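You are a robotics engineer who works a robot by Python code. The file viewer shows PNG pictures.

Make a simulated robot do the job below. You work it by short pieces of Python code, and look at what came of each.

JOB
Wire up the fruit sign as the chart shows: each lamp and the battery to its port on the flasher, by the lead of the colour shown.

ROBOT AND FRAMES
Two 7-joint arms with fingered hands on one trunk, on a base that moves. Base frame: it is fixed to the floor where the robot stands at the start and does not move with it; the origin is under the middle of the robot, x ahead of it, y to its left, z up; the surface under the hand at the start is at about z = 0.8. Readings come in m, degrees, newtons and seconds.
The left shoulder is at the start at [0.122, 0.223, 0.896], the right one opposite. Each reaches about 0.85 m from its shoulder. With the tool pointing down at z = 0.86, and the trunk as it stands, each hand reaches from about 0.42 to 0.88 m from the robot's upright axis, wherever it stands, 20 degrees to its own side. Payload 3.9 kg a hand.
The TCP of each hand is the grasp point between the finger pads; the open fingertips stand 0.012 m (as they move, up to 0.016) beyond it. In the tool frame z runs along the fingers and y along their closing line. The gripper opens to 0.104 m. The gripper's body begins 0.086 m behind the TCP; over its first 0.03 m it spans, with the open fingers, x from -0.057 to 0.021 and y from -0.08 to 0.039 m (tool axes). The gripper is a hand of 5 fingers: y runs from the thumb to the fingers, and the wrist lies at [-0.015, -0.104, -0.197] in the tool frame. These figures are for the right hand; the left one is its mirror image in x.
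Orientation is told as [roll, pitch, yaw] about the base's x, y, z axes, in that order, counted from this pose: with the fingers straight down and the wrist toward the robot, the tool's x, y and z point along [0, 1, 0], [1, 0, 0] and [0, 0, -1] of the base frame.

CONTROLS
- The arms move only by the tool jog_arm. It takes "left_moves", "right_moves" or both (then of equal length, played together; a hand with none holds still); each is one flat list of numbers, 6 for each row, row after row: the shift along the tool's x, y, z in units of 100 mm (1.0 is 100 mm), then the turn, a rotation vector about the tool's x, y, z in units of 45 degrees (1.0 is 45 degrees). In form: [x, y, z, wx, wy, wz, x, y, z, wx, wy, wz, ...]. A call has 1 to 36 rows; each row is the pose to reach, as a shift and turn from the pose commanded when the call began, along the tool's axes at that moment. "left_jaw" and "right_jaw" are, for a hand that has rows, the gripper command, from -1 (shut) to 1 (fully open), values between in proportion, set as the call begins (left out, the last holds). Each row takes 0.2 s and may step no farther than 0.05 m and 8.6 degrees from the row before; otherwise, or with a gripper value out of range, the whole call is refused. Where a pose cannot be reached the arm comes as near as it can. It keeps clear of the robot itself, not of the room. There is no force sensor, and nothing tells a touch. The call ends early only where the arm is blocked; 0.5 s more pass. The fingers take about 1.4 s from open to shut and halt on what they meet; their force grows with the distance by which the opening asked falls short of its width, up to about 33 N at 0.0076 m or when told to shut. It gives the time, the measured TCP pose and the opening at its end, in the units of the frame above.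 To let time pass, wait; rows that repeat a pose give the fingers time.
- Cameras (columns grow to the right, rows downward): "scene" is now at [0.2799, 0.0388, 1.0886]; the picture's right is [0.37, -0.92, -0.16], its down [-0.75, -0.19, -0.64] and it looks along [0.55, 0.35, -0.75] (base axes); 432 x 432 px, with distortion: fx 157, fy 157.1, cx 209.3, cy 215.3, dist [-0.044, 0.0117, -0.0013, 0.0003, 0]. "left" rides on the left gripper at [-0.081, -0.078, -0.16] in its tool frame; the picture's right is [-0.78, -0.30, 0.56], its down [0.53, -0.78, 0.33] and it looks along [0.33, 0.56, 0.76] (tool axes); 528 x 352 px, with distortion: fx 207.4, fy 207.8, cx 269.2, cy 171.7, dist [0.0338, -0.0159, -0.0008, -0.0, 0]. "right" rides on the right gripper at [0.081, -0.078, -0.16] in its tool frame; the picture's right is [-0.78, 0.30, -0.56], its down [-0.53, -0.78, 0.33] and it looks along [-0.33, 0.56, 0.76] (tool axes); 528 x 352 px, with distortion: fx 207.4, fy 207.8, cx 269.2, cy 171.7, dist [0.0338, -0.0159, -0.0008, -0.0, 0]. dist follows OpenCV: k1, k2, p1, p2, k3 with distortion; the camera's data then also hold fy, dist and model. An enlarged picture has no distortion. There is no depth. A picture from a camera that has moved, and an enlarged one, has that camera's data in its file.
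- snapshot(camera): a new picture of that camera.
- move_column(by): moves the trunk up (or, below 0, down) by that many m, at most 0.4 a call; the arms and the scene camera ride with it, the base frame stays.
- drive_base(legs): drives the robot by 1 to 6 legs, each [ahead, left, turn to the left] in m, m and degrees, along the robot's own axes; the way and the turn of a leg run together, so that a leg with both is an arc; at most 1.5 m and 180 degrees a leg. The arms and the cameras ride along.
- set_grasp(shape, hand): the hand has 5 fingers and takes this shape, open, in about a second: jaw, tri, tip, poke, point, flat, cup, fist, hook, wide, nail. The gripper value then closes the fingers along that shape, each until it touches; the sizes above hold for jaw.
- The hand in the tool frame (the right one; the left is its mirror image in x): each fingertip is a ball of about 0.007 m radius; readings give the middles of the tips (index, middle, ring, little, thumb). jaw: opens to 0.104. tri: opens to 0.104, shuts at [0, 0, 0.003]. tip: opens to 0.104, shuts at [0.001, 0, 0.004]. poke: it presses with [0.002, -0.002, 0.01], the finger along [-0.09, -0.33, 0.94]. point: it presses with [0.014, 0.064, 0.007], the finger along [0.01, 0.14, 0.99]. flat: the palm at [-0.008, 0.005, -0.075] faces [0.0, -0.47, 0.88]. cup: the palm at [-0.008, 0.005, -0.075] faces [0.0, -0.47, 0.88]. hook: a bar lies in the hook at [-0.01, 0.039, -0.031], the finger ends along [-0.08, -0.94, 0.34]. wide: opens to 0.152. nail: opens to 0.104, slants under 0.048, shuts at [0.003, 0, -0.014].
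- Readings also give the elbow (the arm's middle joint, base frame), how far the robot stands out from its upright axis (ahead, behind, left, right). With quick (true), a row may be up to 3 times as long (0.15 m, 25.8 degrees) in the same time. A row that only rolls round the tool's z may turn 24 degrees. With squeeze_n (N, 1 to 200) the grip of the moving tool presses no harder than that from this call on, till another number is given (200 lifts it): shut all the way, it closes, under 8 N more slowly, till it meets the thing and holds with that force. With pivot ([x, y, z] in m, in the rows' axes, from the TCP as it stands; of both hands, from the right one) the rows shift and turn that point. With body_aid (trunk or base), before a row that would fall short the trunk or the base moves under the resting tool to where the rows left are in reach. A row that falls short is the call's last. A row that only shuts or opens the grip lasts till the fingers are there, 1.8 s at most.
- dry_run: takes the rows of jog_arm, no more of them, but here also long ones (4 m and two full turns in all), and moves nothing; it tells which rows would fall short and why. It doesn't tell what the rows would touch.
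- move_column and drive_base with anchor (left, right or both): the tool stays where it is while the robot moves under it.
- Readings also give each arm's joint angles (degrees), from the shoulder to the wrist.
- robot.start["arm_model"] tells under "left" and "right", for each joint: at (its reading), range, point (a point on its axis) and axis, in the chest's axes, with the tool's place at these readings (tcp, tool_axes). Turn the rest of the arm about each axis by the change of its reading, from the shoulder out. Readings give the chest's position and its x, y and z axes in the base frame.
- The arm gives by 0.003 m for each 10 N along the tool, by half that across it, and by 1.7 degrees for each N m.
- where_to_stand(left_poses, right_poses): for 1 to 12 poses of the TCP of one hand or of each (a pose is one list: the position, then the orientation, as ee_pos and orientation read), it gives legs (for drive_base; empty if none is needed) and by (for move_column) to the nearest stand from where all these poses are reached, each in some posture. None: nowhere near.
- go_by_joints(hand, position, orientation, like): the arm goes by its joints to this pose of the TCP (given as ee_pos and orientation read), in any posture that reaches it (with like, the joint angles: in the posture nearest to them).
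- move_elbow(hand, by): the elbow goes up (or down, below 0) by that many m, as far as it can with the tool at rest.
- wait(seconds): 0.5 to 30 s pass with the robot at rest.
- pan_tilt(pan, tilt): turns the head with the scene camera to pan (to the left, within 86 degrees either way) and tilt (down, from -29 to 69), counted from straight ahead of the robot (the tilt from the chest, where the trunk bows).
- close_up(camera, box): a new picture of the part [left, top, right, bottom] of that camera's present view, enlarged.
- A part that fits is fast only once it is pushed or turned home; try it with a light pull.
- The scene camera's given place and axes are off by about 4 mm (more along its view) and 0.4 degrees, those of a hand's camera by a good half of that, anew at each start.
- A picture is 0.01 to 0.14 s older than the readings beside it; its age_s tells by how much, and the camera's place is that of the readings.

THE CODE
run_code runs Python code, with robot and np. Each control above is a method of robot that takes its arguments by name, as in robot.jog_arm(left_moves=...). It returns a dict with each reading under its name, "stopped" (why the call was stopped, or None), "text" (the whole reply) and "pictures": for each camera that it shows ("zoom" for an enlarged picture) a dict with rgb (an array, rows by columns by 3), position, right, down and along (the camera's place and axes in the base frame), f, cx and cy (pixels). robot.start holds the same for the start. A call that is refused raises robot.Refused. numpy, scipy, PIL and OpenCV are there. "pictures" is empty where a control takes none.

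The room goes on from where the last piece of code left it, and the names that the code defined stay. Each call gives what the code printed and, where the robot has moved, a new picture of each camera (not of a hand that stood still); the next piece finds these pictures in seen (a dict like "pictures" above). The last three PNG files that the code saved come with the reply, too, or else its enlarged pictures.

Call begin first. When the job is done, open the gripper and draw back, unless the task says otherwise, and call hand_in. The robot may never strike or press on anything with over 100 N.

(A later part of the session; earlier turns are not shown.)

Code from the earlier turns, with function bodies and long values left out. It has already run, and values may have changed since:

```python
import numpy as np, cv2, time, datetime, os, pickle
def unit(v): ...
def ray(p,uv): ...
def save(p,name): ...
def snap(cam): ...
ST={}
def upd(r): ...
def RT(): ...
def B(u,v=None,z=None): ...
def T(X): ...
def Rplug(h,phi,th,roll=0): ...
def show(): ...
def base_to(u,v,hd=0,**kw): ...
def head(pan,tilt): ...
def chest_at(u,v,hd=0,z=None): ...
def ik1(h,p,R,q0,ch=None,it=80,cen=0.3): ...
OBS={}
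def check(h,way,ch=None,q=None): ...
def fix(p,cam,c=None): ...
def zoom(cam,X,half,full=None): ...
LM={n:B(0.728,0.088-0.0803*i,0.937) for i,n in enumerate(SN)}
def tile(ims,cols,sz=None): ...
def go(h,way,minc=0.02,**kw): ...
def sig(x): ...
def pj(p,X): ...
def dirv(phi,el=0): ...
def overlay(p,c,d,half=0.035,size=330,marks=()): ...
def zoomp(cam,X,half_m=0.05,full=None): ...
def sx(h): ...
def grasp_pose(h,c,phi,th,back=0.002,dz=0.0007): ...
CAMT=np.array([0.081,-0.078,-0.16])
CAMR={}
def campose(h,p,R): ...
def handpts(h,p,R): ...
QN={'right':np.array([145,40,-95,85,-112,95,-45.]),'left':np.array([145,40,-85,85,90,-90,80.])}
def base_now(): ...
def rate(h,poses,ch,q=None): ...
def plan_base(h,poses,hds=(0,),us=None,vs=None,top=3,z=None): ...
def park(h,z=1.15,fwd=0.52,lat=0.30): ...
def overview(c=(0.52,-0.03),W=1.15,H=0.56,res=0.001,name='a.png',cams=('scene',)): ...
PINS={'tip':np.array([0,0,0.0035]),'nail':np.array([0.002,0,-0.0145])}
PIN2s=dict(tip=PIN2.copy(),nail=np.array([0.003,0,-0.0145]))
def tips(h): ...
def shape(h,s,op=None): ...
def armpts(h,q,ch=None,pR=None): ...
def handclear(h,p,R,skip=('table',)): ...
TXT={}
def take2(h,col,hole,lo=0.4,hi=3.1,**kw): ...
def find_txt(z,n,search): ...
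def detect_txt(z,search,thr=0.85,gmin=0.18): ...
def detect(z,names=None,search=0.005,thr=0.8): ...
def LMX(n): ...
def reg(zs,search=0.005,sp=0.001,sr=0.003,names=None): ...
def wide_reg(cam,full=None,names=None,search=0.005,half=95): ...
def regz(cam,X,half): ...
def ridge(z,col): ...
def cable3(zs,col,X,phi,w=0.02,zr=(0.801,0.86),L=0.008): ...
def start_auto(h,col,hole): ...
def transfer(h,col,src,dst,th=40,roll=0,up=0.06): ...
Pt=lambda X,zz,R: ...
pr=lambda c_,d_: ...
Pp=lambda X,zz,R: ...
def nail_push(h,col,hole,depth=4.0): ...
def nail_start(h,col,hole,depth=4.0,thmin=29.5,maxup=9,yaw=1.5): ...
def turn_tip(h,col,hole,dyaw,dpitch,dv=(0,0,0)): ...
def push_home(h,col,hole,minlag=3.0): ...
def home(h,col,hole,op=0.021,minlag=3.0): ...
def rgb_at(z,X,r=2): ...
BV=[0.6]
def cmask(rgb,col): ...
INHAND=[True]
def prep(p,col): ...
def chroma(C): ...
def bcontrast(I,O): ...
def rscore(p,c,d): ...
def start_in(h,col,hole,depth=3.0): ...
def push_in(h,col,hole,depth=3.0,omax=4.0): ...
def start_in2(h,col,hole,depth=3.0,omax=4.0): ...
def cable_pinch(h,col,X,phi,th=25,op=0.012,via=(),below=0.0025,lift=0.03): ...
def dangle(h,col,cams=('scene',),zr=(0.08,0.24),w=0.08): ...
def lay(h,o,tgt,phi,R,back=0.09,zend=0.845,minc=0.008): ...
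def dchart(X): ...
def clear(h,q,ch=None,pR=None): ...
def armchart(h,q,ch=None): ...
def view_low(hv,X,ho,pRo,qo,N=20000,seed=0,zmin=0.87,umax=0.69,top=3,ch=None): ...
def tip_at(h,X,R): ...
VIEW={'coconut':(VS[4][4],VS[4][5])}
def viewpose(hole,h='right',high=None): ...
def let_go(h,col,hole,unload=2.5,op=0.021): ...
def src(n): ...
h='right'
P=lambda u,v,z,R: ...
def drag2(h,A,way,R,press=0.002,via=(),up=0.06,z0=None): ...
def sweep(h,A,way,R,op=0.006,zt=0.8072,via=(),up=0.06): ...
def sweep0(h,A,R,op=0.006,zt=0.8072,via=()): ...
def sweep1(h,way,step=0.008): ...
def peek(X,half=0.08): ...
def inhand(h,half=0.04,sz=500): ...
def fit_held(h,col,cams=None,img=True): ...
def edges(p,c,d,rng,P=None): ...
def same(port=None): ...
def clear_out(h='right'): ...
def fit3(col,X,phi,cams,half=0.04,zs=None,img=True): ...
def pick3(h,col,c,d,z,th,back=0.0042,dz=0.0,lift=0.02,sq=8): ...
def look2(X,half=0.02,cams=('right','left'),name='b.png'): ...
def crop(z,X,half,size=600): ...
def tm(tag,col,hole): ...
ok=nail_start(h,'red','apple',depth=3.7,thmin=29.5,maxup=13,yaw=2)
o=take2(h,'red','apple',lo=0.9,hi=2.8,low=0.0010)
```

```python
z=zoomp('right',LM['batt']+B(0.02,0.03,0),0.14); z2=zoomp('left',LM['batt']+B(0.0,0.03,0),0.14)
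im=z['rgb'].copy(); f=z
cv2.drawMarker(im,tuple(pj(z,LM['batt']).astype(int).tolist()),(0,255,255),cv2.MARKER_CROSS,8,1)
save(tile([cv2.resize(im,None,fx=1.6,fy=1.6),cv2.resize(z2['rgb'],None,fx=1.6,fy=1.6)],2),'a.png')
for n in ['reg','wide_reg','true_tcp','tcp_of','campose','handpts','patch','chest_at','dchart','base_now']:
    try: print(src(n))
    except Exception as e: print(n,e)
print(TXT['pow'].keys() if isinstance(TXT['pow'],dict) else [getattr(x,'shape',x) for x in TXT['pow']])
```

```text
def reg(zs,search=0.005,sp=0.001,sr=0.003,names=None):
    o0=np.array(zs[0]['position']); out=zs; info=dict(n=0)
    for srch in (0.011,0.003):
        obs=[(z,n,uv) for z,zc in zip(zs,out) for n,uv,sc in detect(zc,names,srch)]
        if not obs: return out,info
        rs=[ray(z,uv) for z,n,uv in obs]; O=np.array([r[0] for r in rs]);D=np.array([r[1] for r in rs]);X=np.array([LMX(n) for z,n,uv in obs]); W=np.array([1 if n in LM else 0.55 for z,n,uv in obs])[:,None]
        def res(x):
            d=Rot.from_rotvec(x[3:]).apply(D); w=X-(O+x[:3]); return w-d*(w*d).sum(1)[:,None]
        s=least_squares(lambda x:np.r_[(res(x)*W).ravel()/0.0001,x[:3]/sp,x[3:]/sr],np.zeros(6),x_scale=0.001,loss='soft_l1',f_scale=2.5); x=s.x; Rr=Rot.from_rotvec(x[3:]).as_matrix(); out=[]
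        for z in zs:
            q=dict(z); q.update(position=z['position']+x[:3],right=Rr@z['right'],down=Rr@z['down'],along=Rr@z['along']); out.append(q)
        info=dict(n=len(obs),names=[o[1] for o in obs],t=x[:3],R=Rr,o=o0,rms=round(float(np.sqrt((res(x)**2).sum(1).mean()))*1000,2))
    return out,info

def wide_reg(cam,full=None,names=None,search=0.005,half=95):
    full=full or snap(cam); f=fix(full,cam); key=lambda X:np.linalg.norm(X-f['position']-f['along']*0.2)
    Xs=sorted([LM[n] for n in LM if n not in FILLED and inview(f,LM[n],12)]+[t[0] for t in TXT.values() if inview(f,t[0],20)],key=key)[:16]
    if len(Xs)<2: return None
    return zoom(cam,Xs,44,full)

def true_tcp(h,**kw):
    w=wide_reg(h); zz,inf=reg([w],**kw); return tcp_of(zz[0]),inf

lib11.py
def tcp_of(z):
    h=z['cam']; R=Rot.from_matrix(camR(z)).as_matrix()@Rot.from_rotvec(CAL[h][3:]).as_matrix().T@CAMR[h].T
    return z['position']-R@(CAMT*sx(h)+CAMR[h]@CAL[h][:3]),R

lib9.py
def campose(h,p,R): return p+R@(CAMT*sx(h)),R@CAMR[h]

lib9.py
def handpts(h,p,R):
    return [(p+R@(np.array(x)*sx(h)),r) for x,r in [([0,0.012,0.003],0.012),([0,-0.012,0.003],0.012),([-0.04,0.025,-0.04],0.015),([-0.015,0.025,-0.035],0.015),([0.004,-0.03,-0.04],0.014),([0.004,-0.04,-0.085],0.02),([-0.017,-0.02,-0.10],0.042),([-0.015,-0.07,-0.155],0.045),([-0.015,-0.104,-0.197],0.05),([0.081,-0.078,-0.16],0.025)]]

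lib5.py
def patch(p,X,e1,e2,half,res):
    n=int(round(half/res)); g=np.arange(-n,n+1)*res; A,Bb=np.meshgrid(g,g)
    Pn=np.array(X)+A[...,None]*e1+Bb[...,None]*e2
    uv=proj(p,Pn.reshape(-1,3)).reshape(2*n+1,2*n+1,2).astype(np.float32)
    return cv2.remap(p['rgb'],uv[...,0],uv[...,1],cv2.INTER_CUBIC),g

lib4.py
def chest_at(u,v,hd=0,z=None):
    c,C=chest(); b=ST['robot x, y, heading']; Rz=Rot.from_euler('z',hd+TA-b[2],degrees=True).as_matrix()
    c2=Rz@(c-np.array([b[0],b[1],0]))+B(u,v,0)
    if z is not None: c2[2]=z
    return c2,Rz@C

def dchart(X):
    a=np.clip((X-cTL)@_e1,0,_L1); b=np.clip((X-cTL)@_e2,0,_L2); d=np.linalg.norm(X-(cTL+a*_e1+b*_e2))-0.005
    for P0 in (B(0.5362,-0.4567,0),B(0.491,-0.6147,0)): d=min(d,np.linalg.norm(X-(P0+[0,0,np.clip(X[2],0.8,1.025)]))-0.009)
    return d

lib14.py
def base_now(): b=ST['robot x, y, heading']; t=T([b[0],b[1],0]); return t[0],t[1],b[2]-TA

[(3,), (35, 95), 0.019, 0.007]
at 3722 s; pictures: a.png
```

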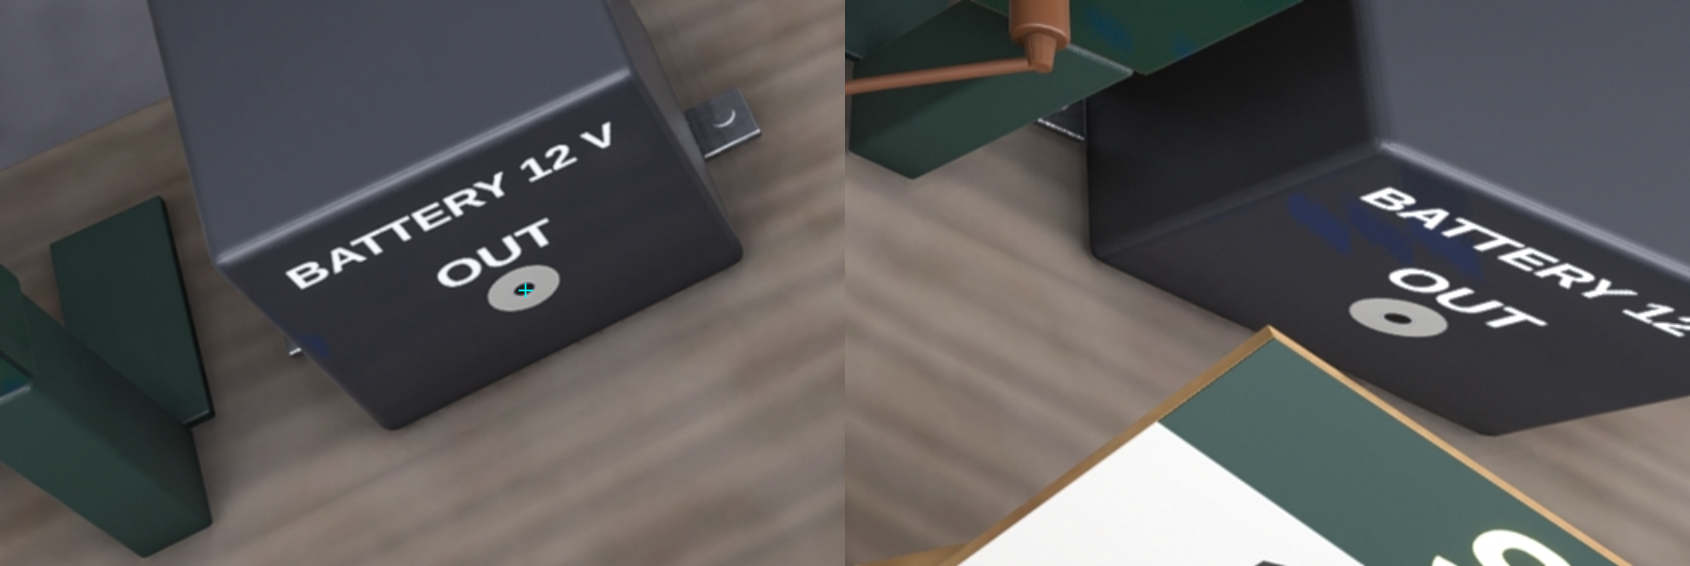

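```python
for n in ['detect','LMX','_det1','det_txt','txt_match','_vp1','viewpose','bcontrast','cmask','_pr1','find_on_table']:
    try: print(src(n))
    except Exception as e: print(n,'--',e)
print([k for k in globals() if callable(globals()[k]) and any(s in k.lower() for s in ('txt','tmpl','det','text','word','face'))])
import subprocess
print(subprocess.run('grep -n "def viewpose" -A8 lib*.py | tail -30',shell=True,capture_output=True,text=True).stdout)
```

```text
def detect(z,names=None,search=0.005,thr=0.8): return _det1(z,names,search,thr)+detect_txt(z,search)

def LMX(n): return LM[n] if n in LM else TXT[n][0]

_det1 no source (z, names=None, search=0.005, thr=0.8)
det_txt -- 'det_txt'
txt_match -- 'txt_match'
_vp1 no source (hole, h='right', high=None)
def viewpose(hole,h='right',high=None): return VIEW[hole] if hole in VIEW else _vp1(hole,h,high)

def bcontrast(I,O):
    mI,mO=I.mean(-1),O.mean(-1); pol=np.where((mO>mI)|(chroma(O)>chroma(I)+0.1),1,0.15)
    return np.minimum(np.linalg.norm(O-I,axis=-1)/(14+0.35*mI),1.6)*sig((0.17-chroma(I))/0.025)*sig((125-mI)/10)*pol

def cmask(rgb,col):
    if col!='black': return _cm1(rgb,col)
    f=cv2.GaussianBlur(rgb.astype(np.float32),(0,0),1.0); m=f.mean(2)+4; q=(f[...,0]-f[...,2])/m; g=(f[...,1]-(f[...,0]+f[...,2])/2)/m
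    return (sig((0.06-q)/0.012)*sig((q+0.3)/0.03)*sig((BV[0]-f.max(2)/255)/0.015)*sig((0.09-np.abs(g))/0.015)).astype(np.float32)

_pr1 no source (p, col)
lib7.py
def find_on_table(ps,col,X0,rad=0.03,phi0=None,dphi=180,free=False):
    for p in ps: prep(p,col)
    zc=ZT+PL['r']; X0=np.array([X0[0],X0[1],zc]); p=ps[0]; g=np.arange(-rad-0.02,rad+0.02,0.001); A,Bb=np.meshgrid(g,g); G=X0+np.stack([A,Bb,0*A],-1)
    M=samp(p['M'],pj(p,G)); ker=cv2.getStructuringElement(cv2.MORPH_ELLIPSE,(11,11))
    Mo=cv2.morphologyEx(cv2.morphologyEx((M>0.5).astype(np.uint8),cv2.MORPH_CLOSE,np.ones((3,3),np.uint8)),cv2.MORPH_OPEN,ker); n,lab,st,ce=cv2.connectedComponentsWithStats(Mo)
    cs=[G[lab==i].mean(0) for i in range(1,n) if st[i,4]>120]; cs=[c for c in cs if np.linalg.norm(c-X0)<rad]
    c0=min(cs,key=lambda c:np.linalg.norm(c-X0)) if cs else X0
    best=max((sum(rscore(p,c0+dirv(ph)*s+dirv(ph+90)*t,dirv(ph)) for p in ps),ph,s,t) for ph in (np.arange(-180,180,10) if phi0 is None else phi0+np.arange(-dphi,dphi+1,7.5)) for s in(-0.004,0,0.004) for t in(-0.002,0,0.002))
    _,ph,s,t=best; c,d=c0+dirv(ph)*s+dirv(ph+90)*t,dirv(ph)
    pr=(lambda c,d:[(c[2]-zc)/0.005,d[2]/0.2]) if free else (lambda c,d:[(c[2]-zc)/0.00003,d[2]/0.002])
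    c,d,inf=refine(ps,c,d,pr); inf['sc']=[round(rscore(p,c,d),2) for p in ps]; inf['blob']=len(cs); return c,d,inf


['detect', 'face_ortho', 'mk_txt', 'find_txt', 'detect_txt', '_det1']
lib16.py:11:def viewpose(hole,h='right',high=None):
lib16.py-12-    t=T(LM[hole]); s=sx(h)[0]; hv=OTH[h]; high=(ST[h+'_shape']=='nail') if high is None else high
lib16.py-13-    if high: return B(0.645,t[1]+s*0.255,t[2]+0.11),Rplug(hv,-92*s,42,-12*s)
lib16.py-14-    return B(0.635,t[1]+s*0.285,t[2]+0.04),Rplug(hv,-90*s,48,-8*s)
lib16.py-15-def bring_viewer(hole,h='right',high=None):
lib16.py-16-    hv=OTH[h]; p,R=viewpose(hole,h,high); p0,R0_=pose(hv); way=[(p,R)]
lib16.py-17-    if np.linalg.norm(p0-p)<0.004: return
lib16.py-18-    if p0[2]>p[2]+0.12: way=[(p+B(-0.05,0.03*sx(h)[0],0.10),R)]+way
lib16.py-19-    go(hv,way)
at 3722 s; pictures: none, as the robot has not moved
```

```python
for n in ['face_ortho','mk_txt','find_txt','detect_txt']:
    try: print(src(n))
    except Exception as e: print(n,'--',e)
print(subprocess.run('grep -n "^def detect" -A26 lib*.py | tail -45',shell=True,capture_output=True,text=True).stdout)
print(BV,INHAND)
```

```text
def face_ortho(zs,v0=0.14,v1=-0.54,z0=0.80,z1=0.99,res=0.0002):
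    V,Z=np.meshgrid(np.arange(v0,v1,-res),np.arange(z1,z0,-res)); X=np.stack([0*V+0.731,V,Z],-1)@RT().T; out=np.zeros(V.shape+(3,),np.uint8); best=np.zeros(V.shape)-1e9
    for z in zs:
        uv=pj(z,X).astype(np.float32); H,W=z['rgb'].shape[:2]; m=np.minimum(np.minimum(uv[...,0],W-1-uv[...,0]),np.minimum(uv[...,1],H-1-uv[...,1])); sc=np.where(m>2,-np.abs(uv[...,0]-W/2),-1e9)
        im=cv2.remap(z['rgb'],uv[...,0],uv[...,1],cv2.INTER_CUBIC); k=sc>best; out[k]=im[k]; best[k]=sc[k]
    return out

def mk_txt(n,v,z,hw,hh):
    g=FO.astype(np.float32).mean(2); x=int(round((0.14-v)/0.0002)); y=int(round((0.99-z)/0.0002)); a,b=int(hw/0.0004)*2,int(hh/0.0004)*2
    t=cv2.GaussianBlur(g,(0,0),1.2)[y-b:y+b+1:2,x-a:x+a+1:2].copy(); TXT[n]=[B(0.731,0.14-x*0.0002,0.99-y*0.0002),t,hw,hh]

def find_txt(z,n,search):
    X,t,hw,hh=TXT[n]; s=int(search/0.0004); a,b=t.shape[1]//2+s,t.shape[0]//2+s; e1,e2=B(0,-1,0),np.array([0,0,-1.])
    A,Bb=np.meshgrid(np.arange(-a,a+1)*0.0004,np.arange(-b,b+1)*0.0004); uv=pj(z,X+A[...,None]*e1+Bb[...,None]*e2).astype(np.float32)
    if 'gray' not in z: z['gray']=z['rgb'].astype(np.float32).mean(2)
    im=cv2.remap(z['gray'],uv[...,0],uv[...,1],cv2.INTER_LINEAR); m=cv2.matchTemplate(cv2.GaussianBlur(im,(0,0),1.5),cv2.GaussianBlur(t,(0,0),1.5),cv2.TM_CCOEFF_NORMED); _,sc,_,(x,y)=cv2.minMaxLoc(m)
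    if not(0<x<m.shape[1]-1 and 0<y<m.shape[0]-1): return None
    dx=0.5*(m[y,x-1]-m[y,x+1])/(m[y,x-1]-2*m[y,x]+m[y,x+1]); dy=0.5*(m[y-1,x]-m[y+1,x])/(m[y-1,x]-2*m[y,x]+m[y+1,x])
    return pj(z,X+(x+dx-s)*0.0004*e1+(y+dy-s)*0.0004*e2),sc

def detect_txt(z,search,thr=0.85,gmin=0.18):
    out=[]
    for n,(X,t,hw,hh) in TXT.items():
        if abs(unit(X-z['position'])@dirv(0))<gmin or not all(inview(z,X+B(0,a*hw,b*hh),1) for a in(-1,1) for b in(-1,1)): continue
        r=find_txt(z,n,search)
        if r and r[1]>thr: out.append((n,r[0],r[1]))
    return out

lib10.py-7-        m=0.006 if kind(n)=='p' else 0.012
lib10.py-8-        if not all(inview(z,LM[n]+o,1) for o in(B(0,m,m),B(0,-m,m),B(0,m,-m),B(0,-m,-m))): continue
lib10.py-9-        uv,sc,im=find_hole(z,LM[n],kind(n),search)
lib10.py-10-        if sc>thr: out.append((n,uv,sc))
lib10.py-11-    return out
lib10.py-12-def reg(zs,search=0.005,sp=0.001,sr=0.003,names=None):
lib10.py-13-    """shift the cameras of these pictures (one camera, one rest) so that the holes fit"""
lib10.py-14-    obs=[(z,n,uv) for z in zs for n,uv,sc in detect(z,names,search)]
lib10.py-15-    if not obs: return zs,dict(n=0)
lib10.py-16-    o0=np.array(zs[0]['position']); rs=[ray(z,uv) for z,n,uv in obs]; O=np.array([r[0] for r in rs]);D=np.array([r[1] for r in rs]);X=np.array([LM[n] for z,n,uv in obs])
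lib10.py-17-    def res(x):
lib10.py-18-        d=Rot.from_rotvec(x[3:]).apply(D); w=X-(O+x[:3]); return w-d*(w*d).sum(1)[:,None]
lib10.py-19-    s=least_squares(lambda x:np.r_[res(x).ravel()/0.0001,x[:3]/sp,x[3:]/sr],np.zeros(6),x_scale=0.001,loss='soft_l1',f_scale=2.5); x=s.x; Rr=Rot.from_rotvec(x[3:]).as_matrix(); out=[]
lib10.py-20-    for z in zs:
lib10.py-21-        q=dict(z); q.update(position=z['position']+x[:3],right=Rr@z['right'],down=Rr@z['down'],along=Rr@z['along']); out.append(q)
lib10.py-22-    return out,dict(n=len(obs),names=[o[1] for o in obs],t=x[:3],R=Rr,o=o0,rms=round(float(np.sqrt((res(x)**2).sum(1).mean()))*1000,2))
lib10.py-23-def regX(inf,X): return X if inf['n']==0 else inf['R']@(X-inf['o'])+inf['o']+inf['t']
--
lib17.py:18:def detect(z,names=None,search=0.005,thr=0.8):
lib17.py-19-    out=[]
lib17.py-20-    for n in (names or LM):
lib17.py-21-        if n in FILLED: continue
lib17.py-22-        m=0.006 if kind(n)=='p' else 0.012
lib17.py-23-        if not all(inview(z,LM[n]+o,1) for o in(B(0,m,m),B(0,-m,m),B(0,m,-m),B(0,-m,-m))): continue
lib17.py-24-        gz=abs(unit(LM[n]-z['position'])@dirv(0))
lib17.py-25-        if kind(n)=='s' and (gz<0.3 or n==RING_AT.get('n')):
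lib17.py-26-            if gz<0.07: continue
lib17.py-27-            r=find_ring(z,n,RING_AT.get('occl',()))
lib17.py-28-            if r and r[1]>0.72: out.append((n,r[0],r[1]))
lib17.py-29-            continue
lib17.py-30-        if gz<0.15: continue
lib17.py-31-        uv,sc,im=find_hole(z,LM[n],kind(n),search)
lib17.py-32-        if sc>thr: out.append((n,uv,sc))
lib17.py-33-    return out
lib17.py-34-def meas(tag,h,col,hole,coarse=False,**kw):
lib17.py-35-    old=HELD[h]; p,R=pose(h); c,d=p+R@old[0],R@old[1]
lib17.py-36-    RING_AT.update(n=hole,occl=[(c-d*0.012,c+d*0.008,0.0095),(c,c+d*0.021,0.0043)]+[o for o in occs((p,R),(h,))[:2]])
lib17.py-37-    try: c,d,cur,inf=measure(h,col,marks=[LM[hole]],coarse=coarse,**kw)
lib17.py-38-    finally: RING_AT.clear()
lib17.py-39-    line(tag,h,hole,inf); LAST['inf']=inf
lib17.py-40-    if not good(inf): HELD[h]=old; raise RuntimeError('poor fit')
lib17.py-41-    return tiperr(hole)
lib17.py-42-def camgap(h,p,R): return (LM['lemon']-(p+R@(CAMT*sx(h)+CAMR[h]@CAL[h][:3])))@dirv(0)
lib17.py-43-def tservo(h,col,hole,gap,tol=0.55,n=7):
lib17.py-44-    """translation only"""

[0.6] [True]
at 3722 s; pictures: none, as the robot has not moved
```

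```python
hl='left'; Bt=LM['batt']
def bposes():
    Rn=Rplug(hl,0,27); Rt=Rplug(hl,0,40)
    pn=Bt-dirv(0)*0.024-Rn@(PINS['nail']*sx(hl)); pt=Bt-dirv(0)*0.02-Rt@(PIN2s['tip']*sx(hl))
    return [(pn+B(-0.04,0,0.04),Rn),(pn,Rn),(pt+B(-0.025,-0.01,0.04),Rt),(pt+B(0.01,0,0),Rt)]
print([handclear(hl,*p) for p in bposes()])
out=[]
for u in (-0.05,0.02,0.1,0.18):
    for v in (-0.95,-1.05,-1.15,-1.25):
        if u>0.03 and v>-1.1: continue
        for hd in (0,15,30,45):
            r=rate(hl,bposes(),chest_at(u,v,hd))
            if r: out.append((round(min(r[0],25)/25+min(r[1][0],0.12)/0.06,2),(u,v,hd),round(r[0]),r[1],r[2][1]))
out.sort(key=lambda o:-o[0])
for o in out[:14]: print(o)
print(ST['robot stands out (ahead, behind, left, right)'] if 'robot stands out (ahead, behind, left, right)' in ST else [k for k in ST.keys()])
```

```text
[(0.053, 'wrist', 'chart'), (0.044, 'palm', 'batt'), (0.047, 'wrist', 'chart'), (0.055, 'palm', 'batt')]
(1.73, (0.1, -1.25, 0), 26, (0.044, 'fore', 'chart'), array([ 80.,  59., -86.,  63.,  42., -62., 119.]))
(1.72, (0.18, -1.25, 15), 30, (0.043, 'fore', 'chart'), array([ 79.,  49., -84.,  70.,  38., -66., 119.]))
(1.6, (0.18, -1.25, 0), 32, (0.036, 'fore', 'chart'), array([ 79.,  74., -90.,  85.,  40., -65., 128.]))
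(np.float64(1.49), (0.18, -1.25, 30), 16, (0.051, 'fore', 'chart'), array([ 82.,  21., -85.,  47.,  40., -60., 109.]))
(1.38, (0.18, -1.15, 30), 27, (0.023, 'fore', 'chart'), array([ 80.,  21., -85.,  65.,  33., -74., 122.]))
(np.float64(1.32), (0.1, -1.15, 15), 23, (0.025, 'fore', 'chart'), array([ 81.,  30., -84.,  58.,  36., -72., 123.]))
(np.float64(1.28), (0.1, -1.25, 15), 11, (0.051, 'fore', 'chart'), array([ 82.,  30., -85.,  38.,  43., -57., 108.]))
(np.float64(1.25), (0.02, -1.15, 0), 17, (0.035, 'fore', 'chart'), array([ 81.,  39., -85.,  48.,  40., -67., 121.]))
(np.float64(1.15), (0.18, -1.15, 45), 10, (0.044, 'fore', 'chart'), array([ 82.,  -6., -87.,  37.,  37., -62., 111.]))
(1.08, (0.1, -1.15, 0), 31, (0.005, 'fore', 'chart'), array([ 78.,  56., -85.,  77.,  37., -76., 131.]))
(1.02, (0.18, -1.15, 15), 32, (0.001, 'fore', 'chart'), array([ 78.,  45., -84.,  83.,  34., -80., 130.]))
(np.float64(0.84), (0.02, -1.05, 0), 22, (-0.003, 'fore', 'chart'), array([ 81.,  34., -85.,  57.,  36., -78., 131.]))
(np.float64(0.82), (0.02, -1.25, 0), -1, (0.052, 'fore', 'chart'), array([ 83.,  34., -86.,  18.,  51., -50., 100.]))
(np.float64(0.71), (0.1, -1.15, 30), -1, (0.045, 'fore', 'chart'), array([ 84.,  -4., -86.,  18.,  41., -57., 107.]))
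['stopped', 'text', 'clock', 'left_ee_pos', 'left_orientation', 'left_opening', 'left_shape', 'left_fingertips', 'left_joint angles', 'left_elbow', 'right_ee_pos', 'right_orientation', 'right_opening', 'right_shape', 'right_fingertips', 'right_joint angles', 'right_elbow', 'trunk travel left (down, up)', 'robot x, y, heading', 'stands out', 'chest position', 'chest axes', 'head pan, tilt', "right joints allow a turn about the tool's z of", "left joints allow a turn about the tool's z of", 'right hand out of reach, approached as far as the arm can']
at 3722 s; pictures: none, as the robot has not moved
```

```python
print(ST['stands out']); head(-70,40); a=snap('scene')['rgb']
save(cv2.resize(a,(864,864)),'a.png')
def bposes(roll):
    Rn=Rplug(hl,0,25,roll); Rt=Rplug(hl,0,38,roll)
    pn=Bt-dirv(0)*0.024-Rn@(PINS['nail']*sx(hl)); pt=Bt-dirv(0)*0.02-Rt@(PIN2s['tip']*sx(hl))
    return [(pn+B(-0.04,0,0.04),Rn),(pn,Rn),(pt+B(-0.025,-0.01,0.04),Rt),(pt+B(0.01,0,0),Rt)]
for roll in (12,20):
    print(roll,T(bposes(roll)[1][1]@np.array([0.015,-0.104,-0.197])).round(3),[handclear(hl,*p)[0] for p in bposes(roll)])
    out=[]
    for u,v in [(0.02,-1.15),(0.08,-1.2),(0.1,-1.25),(0.14,-1.25),(0.18,-1.25),(0.18,-1.32)]:
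        for hd in (0,10,20):
            r=rate(hl,bposes(roll),chest_at(u,v,hd))
            if r: out.append((round(min(r[0],25)/25+min(r[1][0],0.12)/0.06,2),(u,v,hd),round(r[0]),r[1],r[2][1]))
    out.sort(key=lambda o:-o[0])
    for o in out[:4]: print('  ',o)
```

```text
[0.555, 0.402, 0.581, 0.587]
12 [-0.097 -0.138  0.147] [0.073, 0.042, 0.067, 0.053]
   (2.27, (0.18, -1.32, 10), 27, (0.076, 'fore', 'chart'), array([ 77.,  55., -85.,  65.,  28., -62., 118.]))
   (2.2, (0.18, -1.32, 0), 33, (0.072, 'fore', 'chart'), array([ 76.,  72., -90.,  75.,  30., -62., 124.]))
   (2.13, (0.18, -1.25, 20), 27, (0.068, 'fore', 'chart'), array([ 78.,  38., -84.,  65.,  24., -71., 119.]))
   (2.12, (0.1, -1.25, 0), 27, (0.067, 'fore', 'chart'), array([ 77.,  56., -85.,  64.,  29., -69., 123.]))
20 [-0.097 -0.157  0.126] [0.073, 0.039, 0.067, 0.051]
   (2.3, (0.1, -1.25, 0), 27, (0.078, 'fore', 'batt'), array([ 74.,  55., -85.,  65.,  19., -72., 126.]))
   (2.3, (0.14, -1.25, 10), 28, (0.078, 'fore', 'batt'), array([ 75.,  45., -84.,  66.,  16., -74., 123.]))
   (2.3, (0.18, -1.32, 0), 32, (0.078, 'fore', 'batt'), array([ 73.,  71., -89.,  76.,  20., -66., 129.]))
   (2.3, (0.18, -1.32, 10), 28, (0.078, 'fore', 'batt'), array([ 74.,  54., -84.,  66.,  18., -66., 122.]))
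at 3724 s; pictures: scene, a.png
```

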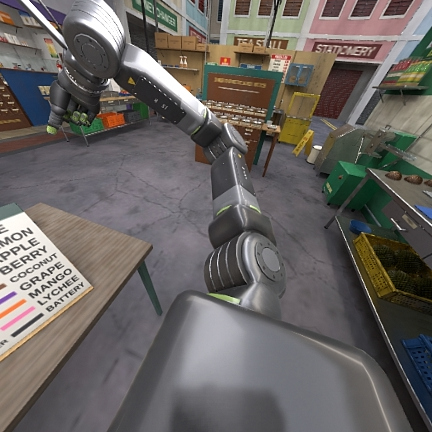

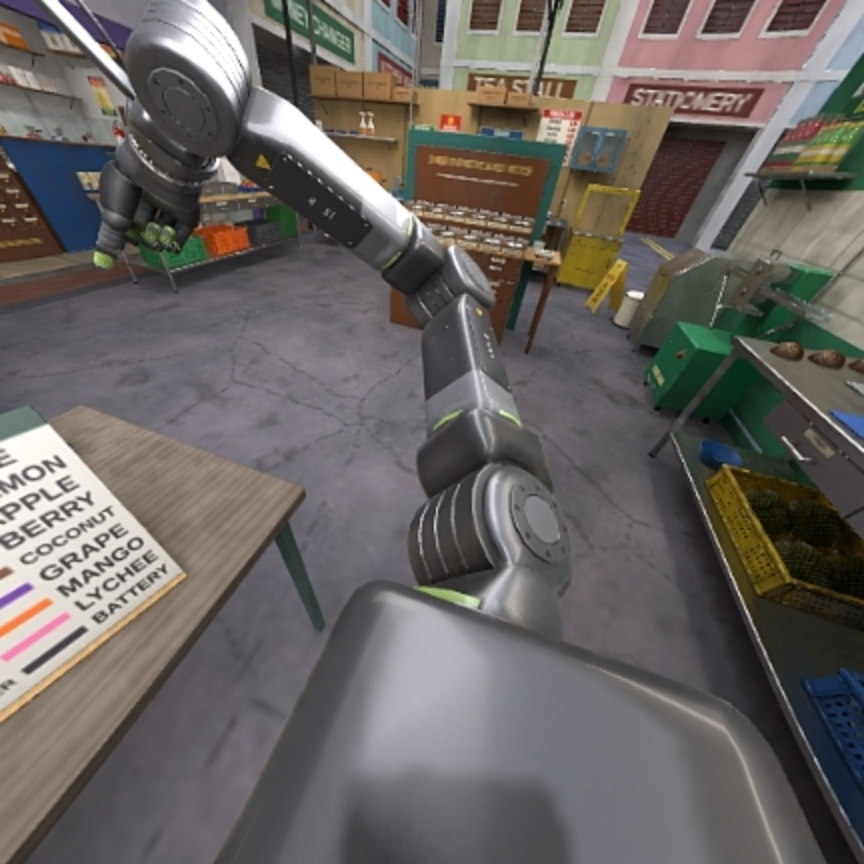

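```python
full=snap('scene'); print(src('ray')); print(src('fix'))
f=fix(full,'scene')
for nm,px in [('steel leg',(653,455)),('cab corner',(392,322)),('cab right',(528,350)),('table leg',(320,630)),('green box',(655,408)),('steel shelf near',(845,790))]:
    o,dd=ray(f,np.array(px)/2.); zz=0.0 if 'shelf' not in nm else 0.2; X=o+dd*(zz-o[2])/dd[2]; print(nm,T(X).round(2))
print(base_now())
```

```text
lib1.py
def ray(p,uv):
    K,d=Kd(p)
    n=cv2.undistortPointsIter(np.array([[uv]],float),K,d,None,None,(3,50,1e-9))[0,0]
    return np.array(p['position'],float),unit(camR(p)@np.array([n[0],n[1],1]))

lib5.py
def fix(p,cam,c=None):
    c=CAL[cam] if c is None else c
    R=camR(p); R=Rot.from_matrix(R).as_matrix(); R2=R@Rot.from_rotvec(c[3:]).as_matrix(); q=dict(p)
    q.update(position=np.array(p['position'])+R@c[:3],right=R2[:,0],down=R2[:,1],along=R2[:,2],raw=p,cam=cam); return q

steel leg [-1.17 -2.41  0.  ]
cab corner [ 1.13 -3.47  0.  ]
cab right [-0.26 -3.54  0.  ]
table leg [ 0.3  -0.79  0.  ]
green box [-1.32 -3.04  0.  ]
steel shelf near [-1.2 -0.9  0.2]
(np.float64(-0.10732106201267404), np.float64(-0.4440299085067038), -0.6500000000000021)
at 3724 s; pictures: none, as the robot has not moved
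```

```python
base_to(-0.10,-1.0,0); head(20,45)
full=snap('scene'); z=zoomp('scene',Bt+B(0,0.0,0.02),0.05,full); w=zoom('scene',[Bt+B(0,-0.06,0),LM['coconut'],LM['berry']+B(0,0,0.03)],44,full)
zz,inf=reg([z,w]); print({k:inf[k] for k in ('n','names','rms')}); ZB=[zz[0]]
save(tile([z['rgb'],w['rgb']],2),'a.png')
```

```text
{'n': 7, 'names': ['batt', 'coconutR', 'batt', 'lycheeL', 'lycheeR', 'coconutL', 'coconutR'], 'rms': 0.07}
at 3729 s; pictures: scene, right, left, a.png
```

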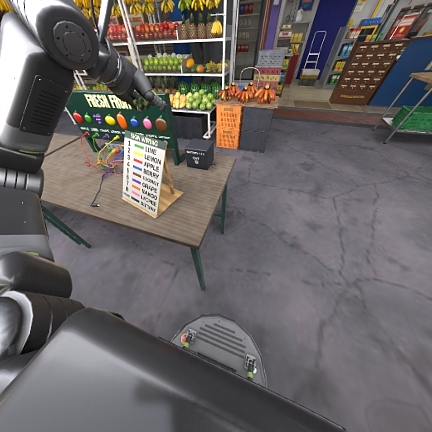

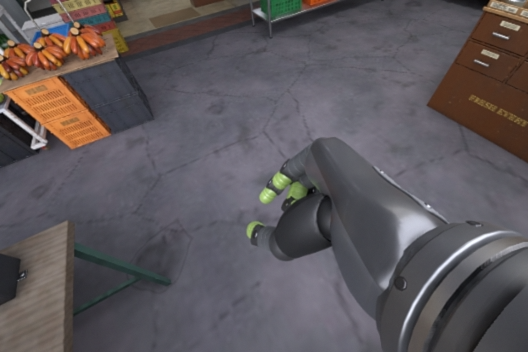

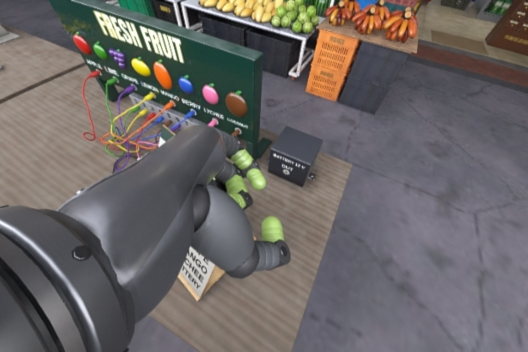

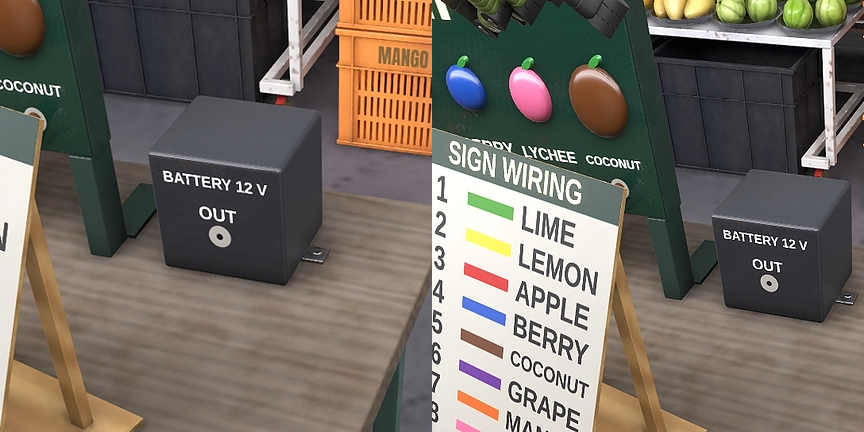

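```python
full=snap('left'); z=zoomp('left',Bt+B(0,0.0,0.02),0.05,full); w=wide_reg('left',full); zz,inf=reg([z,w]); print({k:inf[k] for k in ('n','names','rms')}); ZB.append(zz[0])
def bface(z,res=0.0002,u=0.7313):
    V,Z=np.meshgrid(np.arange(-0.595,-0.72,-res),np.arange(0.915,0.82,-res)); X=np.stack([0*V+u,V,Z],-1)@RT().T; uv=pj(z,X).astype(np.float32)
    return cv2.remap(z['rgb'],uv[...,0],uv[...,1],cv2.INTER_CUBIC)
ims=[bface(z) for z in ZB]; save(tile(ims,2),'a.png')
```

```text
{'n': 17, 'names': ['batt', 'batt', 'lemonL', 'lemonR', 'mangoL', 'mangoR', 'berryL', 'berryR', 'lycheeL', 'lycheeR', 'coconutL', 'coconutR', 'n2', 'n3', 'n5', 'n6', 'n7'], 'rms': 0.16}
at 3729 s; pictures: a.png
```

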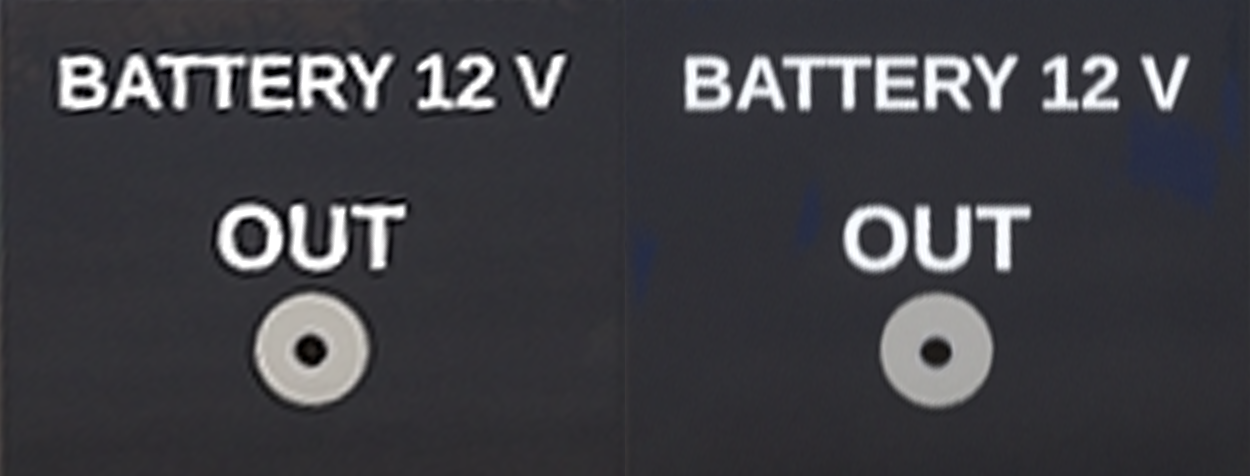

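```python
FB=ims[1]; g=cv2.GaussianBlur(FB.astype(np.float32).mean(2),(0,0),1.2)
for n,x,y,a,b in [('batL',136,83,86,40),('batM',310,83,86,40),('batR',490,83,86,40),('out',312,236,104,42)]:
    TXT[n]=[B(0.7313,-0.595-x*0.0002,0.915-y*0.0002),g[y-b:y+b+1:2,x-a:x+a+1:2].copy(),a*0.0002,b*0.0002]
zz,inf=reg([ZB[0]]); print({k:inf[k] for k in ('n','names','rms')},T(inf['t'])*1000)
base_to(-0.10,-1.25,0); base_to(0.10,-1.25,0); head(45,45); show()
```

```text
{'n': 6, 'names': ['batt', 'coconutR', 'batL', 'batM', 'batR', 'out'], 'rms': 0.08} [-0.1589 -0.1187 -0.2007]
left T [ 0.6192 -0.9435  1.1963] o [-40.3, 0.1, 68.5] open 0.0286 q [100.5, 61.5, -51.3, 109.3, 66.4, -94.8, 97.2] elb [ 0.3017 -0.7407  1.1444]
right T [ 0.6241 -1.5739  1.2211] o [39.9, 0.4, -21.6] open 0.0192 q [125.3, 67.1, -79.1, 103.4, -103.2, 84.9, -86.1] elb [ 0.2646 -1.7647  1.1895]
base T [ 0.0995 -1.2466] 0.34999999999999787 chest [ 0.0976 -1.2468  1.1172] trav [-0.233, 0.159] t 3734.5
at 3734 s; pictures: scene, right, left
```

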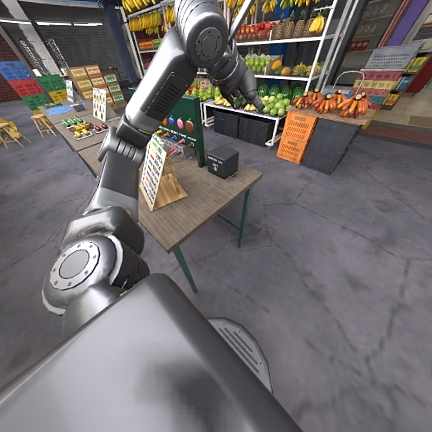

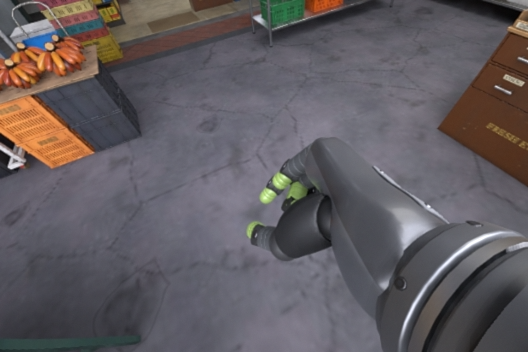

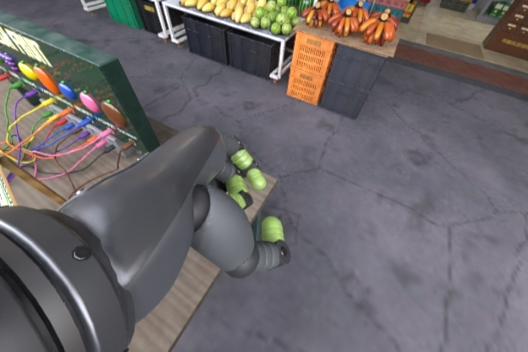

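```python
shape(hl,'nail',0.0085+0.02)
P4=bposes(10); 
go(hl,[(B(0.62,-0.80,1.08),Rplug(hl,-15,30,10)),(P4[0][0]+B(0,-0.03,0.05),P4[0][1]),P4[0]],minc=0.02); 
q=np.array(ST['left_joint angles'],float); print(q,armchart(hl,q))
qo,e_,m_=ik1(hl,*P4[1],q,None,it=30)
o=view_low('right',Bt-dirv(0)*0.008,hl,P4[1],qo,zmin=0.7,umax=0.72,top=5)
for c_ in o: print(np.round(c_[1:4]),T(c_[4]).round(3),'ang',round(c_[6]),'vis',round(c_[7],3),'D',round(c_[8],2),'margin',round(c_[-1]))
```

```text
[ 71.3  65.2 -72.4  80.8  28.  -77.6 119.5] {'upper': 0.13, 'fore': 0.062, 'wrist': 0.112, 'wrist2': 0.111, 'palm': 0.091, 'cam': 0.199}
7 own angle 35
at 3738 s; pictures: scene, left
```

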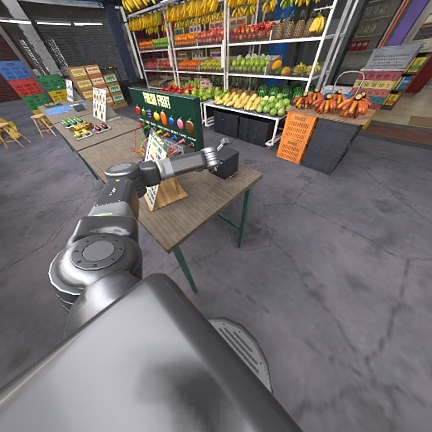

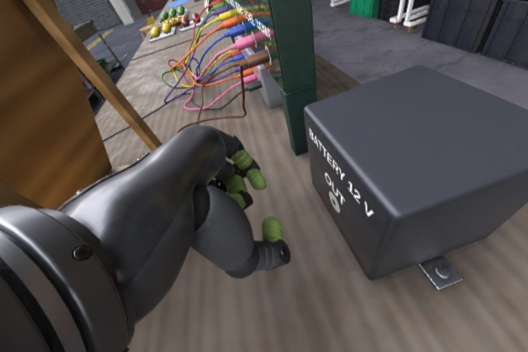

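```python
def view_b(pRs,N=40000,seed=1,amin=56):
    hv='right'; X=Bt-dirv(0)*0.010; rs=np.random.RandomState(seed); oth=[]
    for pR in pRs:
        qo=ik1(hl,*pR,np.array(ST['left_joint angles'],float),None,it=30)[0]; oth+=handpts(hl,*pR)[2:]+[(Y,r) for n,Y,r in armpts(hl,qo) if n=='fore']
    OP=np.array([o[0] for o in oth]);OR=np.array([o[1] for o in oth]); cand=[]
    for i in range(N):
        ph,th,ro=rs.uniform(50,135),rs.uniform(35,95),rs.uniform(-40,30); R=Rplug(hv,ph,th,ro); Rc=R@CAMR[hv]
        px=np.array([-rs.uniform(40,200),rs.uniform(-120,110),207.]); D=rs.uniform(0.36,0.52); w=Rc@unit(px); cam=X-w*D; p=cam-R@(CAMT*sx(hv)); tw=T(w)
        if not 0.2<tw[0]<0.45: continue
        a=np.degrees(np.arctan2(abs(tw[1]),-tw[2]))
        if a<amin or a>92: continue
        hp=handpts(hv,p,R); HP=np.array([o[0] for o in hp]);HRr=np.array([o[1] for o in hp]); Tp=T(HP)
        if (Tp[:,1]+HRr).max()>-0.86: continue
        dm=(np.linalg.norm(HP[:,None]-OP[None],axis=2)-HRr[:,None]-OR[None]).min()
        if dm<0.05: continue
        t=np.clip((OP-cam)@w,0,D); vis=(np.linalg.norm(OP-cam-t[:,None]*w,axis=1)-OR).min()
        if vis<0.003: continue
        cand.append((-min(a,80)+D*60-min(vis,0.012)*800,ph,th,ro,p,R,a,vis,D,tw[0],dm))
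    cand.sort(key=lambda c:c[0]); out=[]; print(len(cand))
    for c in cand[:200]:
        q,e,m=ik1(hv,c[4],c[5],QN[hv],None,it=30)
        if e<0.002 and m>10: out.append(c+(q,m))
        if len(out)>=6: break
    return out
o=view_b([P4[1],P4[3]])
for c_ in o: print(np.round(c_[1:4]),T(c_[4]).round(3),'ang',round(c_[6]),'vis',round(c_[7],3),'D',round(c_[8],2),'tw',round(c_[9],2),'gap',round(c_[10],3),'margin',round(c_[-1]))
```

```text
1026
at 3738 s; pictures: none, as the robot has not moved
```

```python
print(QN)
for th,ph,ro,dz in [(42,92,12,0.11),(42,92,12,0.03),(50,90,0,0.0),(60,90,0,0.0),(60,100,0,0.0),(70,80,0,0.0)]:
    p=B(0.645,-0.657-0.30,0.845+dz); R=Rplug('right',ph,th,ro); q,e,m=ik1('right',p,R,QN['right'],None,it=40); cam,Rc=campose('right',p,R); w=unit(Bt-cam); x=Rc.T@w
    print(th,ph,ro,dz,'ik',round(e,4),round(m),q.round(),'px',(207*x[:2]/x[2]).round(),'tw',T(w).round(2),'D',round(np.linalg.norm(Bt-cam),2))
```

```text
{'right': array([ 145.,   40.,  -95.,   85., -112.,   95.,  -45.]), 'left': array([145.,  40., -85.,  85.,  90., -90.,  80.])}
42 92 12 0.11 ik 0.0001 11 [  97.  -12.  -93.   57. -105.   46.  -86.] px [-124.  -28.] tw [ 0.26  0.74 -0.62] D 0.47
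42 92 12 0.03 ik 0.0001 10 [  88.  -13.  -96.   54. -112.   40.  -85.] px [-158.  -55.] tw [ 0.29  0.81 -0.5 ] D 0.43
50 90 0 0.0 ik 0.0 12 [  78.   -9.  -96.   63. -152.   34.  -58.] px [-151.  -34.] tw [ 0.38  0.85 -0.38] D 0.44
60 90 0 0.0 ik 0.0 1 [  62.   -7.  -77.   64. -163.   30.  -69.] px [-128.  -13.] tw [ 0.36  0.87 -0.33] D 0.46
60 100 0 0.0 ik 0.0 17 [  69.   -6.  -84.   58. -133.   18.  -91.] px [-105.  -33.] tw [ 0.32  0.89 -0.33] D 0.46
70 80 0 0.0 ik 0.137 0 [  91.  -16. -131.   68. -164.   41.   28.] px [-124.   26.] tw [ 0.4   0.87 -0.28] D 0.47
at 3738 s; pictures: none, as the robot has not moved
```

```python
VP=[(B(0.66,-0.957,0.845),Rplug('right',100,58,0)),(B(0.66,-0.957,0.87),Rplug('right',98,50,5))]
for p,R in VP:
    cam,Rc=campose('right',p,R); w=unit(Bt-cam); x=Rc.T@w; print('px',(207*x[:2]/x[2]).round(),'tw',T(w).round(2),'ang',round(np.degrees(np.arctan2(T(w)[1],-T(w)[2]))))
out=[]
for u in (0.1,0.16,0.22):
    for v in (-1.18,-1.24,-1.30):
        for hd in (0,10,20,30):
            ch=chest_at(u,v,hd); r=rate(hl,P4,ch); r2=rate('right',VP,ch)
            if r and r2: out.append((round(min(r[0],22)/22+min(r2[0],22)/22+min(r[1][0],0.07)/0.05,2),(u,v,hd),round(r[0]),round(r2[0]),r[1]))
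out.sort(key=lambda o:-o[0])
for o in out[:8]: print(o)
```

```text
px [-115.  -31.] tw [ 0.29  0.89 -0.34] ang 69
px [-129.  -38.] tw [ 0.28  0.85 -0.44] ang 63
(np.float64(2.86), (0.1, -1.24, 10), 20, 14, (0.065, 'fore', 'chart'))
(np.float64(2.82), (0.1, -1.24, 0), 28, 13, (0.061, 'fore', 'chart'))
(np.float64(2.68), (0.1, -1.3, 10), 11, 17, (0.074, 'fore', 'chart'))
(np.float64(2.61), (0.16, -1.3, 0), 33, 7, (0.065, 'fore', 'chart'))
(2.6, (0.1, -1.18, 0), 33, 25, (0.03, 'fore', 'chart'))
(np.float64(2.52), (0.1, -1.18, 10), 25, 15, (0.041, 'fore', 'chart'))
(np.float64(2.48), (0.16, -1.3, 10), 26, 2, (0.07, 'fore', 'chart'))
(np.float64(2.29), (0.16, -1.24, 0), 32, 9, (0.044, 'upper', 'chart'))
at 3738 s; pictures: none, as the robot has not moved
```

```python
VIEW['batt']=(B(0.665,-0.965,0.865),Rplug('right',98,52,4))
vp=VIEW['batt']
go('right',[(B(0.62,-1.25,1.05),Rplug('right',75,45)),(vp[0]+B(-0.02,-0.06,0.05),vp[1]),vp],minc=0.02)
Rn=Rplug(hl,0,30,10); pn=Bt-dirv(0)*0.036-Rn@(PINS['nail']*sx(hl)); go(hl,[(pn,Rn)],minc=0.01); upd(robot.wait(seconds=0.5))
print(armchart(hl,np.array(ST['left_joint angles'],float)))
ims=[]
for cam in ('left','right'):
    full=snap(cam); z=zoomp(cam,Bt-dirv(0)*0.015,0.04,full); w=wide_reg(cam,full); zz,inf=reg([z,w] if w else [z]); print(cam,inf.get('names'),inf.get('rms'),T(inf['t']).round(4)*1000 if inf['n'] else None)
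    ims.append(overlay(zz[0],Bt-dirv(0)*0.032,dirv(0),0.04,500,[Bt]))
save(tile(ims,2),'a.png')
```

```text
{'upper': 0.115, 'fore': 0.065, 'wrist': 0.137, 'wrist2': 0.123, 'palm': 0.11, 'cam': 0.218}
left ['batt', 'batL', 'batM', 'out'] 0.13 [-0.7 -0.4  0.1]
right ['batt', 'out', 'batL', 'batM', 'batR', 'out'] 0.09 [ 0.7  0.8 -0.2]
at 3745 s; pictures: scene, right, left, a.png
```

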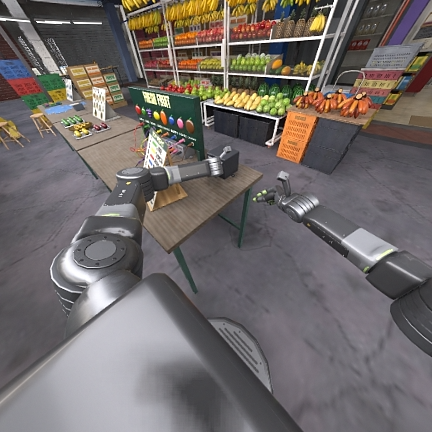

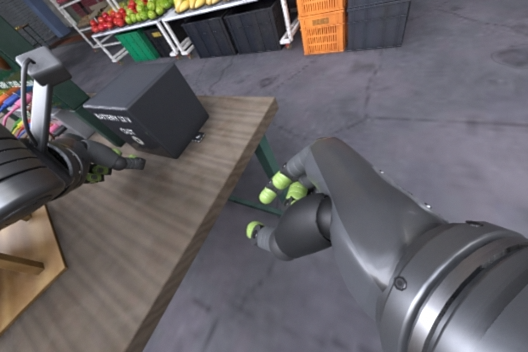

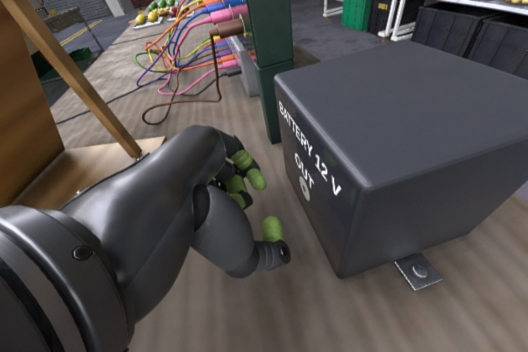

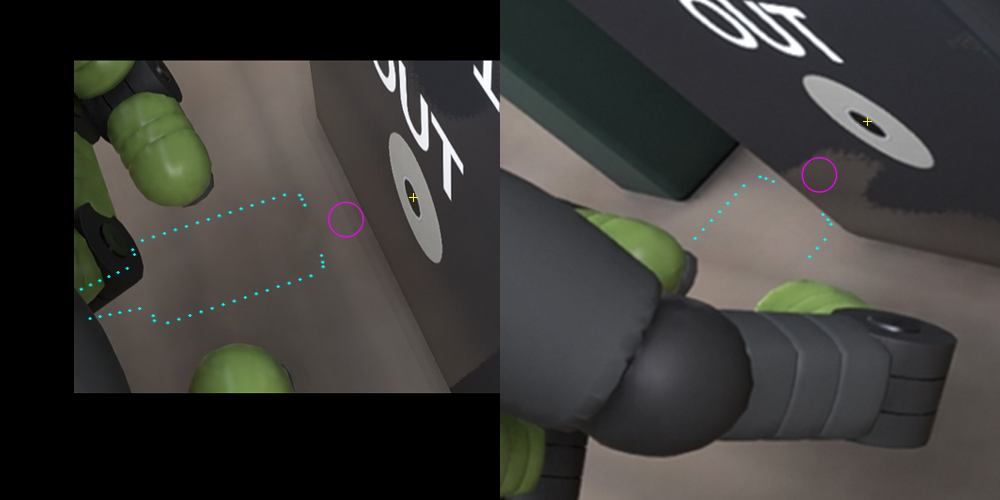

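```python
go(hl,[P4[0],(P4[0][0]+B(0,-0.03,0.05),P4[0][1]),(B(0.62,-0.80,1.08),Rplug(hl,-15,30,10))],minc=0.02)
go('right',[(vp[0]+B(-0.02,-0.06,0.05),vp[1]),(B(0.62,-1.25,1.05),Rplug('right',75,45))],minc=0.02)
park('right',z=1.2,lat=0.33); park('left',z=1.22)
ck=B(0.315,-0.30,0.807)
b=plan_base(hl,[grasp_pose(hl,ck,-75,23),(B(0.28,-0.325,0.87),Rplug(hl,-80,28)),(B(0.40,-0.31,1.06),Rplug(hl,-45,45)),(B(0.58,-0.35,1.16),Rplug(hl,-20,50))],us=[-0.32,-0.26,-0.2,-0.14],vs=[-0.7,-0.6,-0.5,-0.4,-0.3],top=4)
def simline(h,pR,b0,b1,q):
    worst=(9,);mm=99;em=0
    for t in np.linspace(0,1,8):
        ch=chest_at(*(np.array(b0)*(1-t)+np.array(b1)*t)); q,e,m=ik1(h,*pR,q,ch,it=25,cen=0.05); worst=min(worst,clear(h,q,ch)); mm=min(mm,m); em=max(em,e)
    return worst,round(em,4),round(mm),q.round()
S1=b; S2=(-0.06,-0.75,0); S3=(-0.04,-1.02,0); S4=(0.10,-1.25,0)
W3=(B(0.58,-0.35,1.16),Rplug(hl,-20,50)); W4=(B(0.635,-0.53,1.13),Rplug(hl,-15,45,5)); W5=(B(0.635,-0.67,1.06),Rplug(hl,-10,40,10))
q=ik1(hl,*W3,QN[hl],chest_at(*S1),it=40)[0]
r=simline(hl,W3,S1,S2,q); print(r); r=check(hl,[W4],chest_at(*S2),r[3]); print(r)
r=simline(hl,W4,S2,S3,r[3]); print(r); r=check(hl,[W5],chest_at(*S3),r[3]); print(r)
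r=simline(hl,W5,S3,S4,r[3]); print(r); r=check(hl,[(B(0.645,-0.69,0.96),Rplug(hl,-5,33,10)),P4[0]],chest_at(*S4),r[3]); print(r)
```

```text
base (np.float64(2.1), (-0.14, -0.7, 0.0), 27, (0.124, 'fore', 'table'), array([  82.,   86., -105.,  107.,   62.,  -23.,   60.]))
  base (np.float64(1.96), (-0.2, -0.6, 0.0), 20, (0.124, 'fore', 'table'), array([  80.,   70., -100.,  106.,   45.,  -34.,   84.]))
  base (np.float64(1.93), (-0.2, -0.7, 0.0), 18, (0.124, 'fore', 'table'), array([  82.,   77., -102.,   96.,   71.,  -24.,   53.]))
  base (np.float64(1.77), (-0.2, -0.5, 0.0), 17, (0.124, 'fore', 'table'), array([ 79.,  58., -98., 112.,  33., -47., 100.]))
((0.127, 'palm', 'chart'), np.float64(0.0), 35, array([ 99.,  59., -66.,  92.,  45., -80., 114.]))
((0.076, 'palm', 'chart'), np.float64(0.0), 19, array([101.,  29., -75.,  80.,  32., -96., 127.]))
((0.076, 'palm', 'chart'), np.float64(0.0), 19, array([ 96.,  57., -67.,  76.,  39., -74., 104.]))
((0.047, 'palm', 'chart'), np.float64(0.0), 21, array([ 91.,  43., -73.,  86.,  26., -94., 123.]))
((0.047, 'palm', 'chart'), np.float64(0.0), 21, array([ 82.,  84., -64., 101.,  39., -72., 110.]))
((0.044, 'palm', 'chart'), np.float64(0.0), 36, array([ 70.,  65., -72.,  79.,  28., -77., 119.]))
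at 3756 s; pictures: scene, right, left
```

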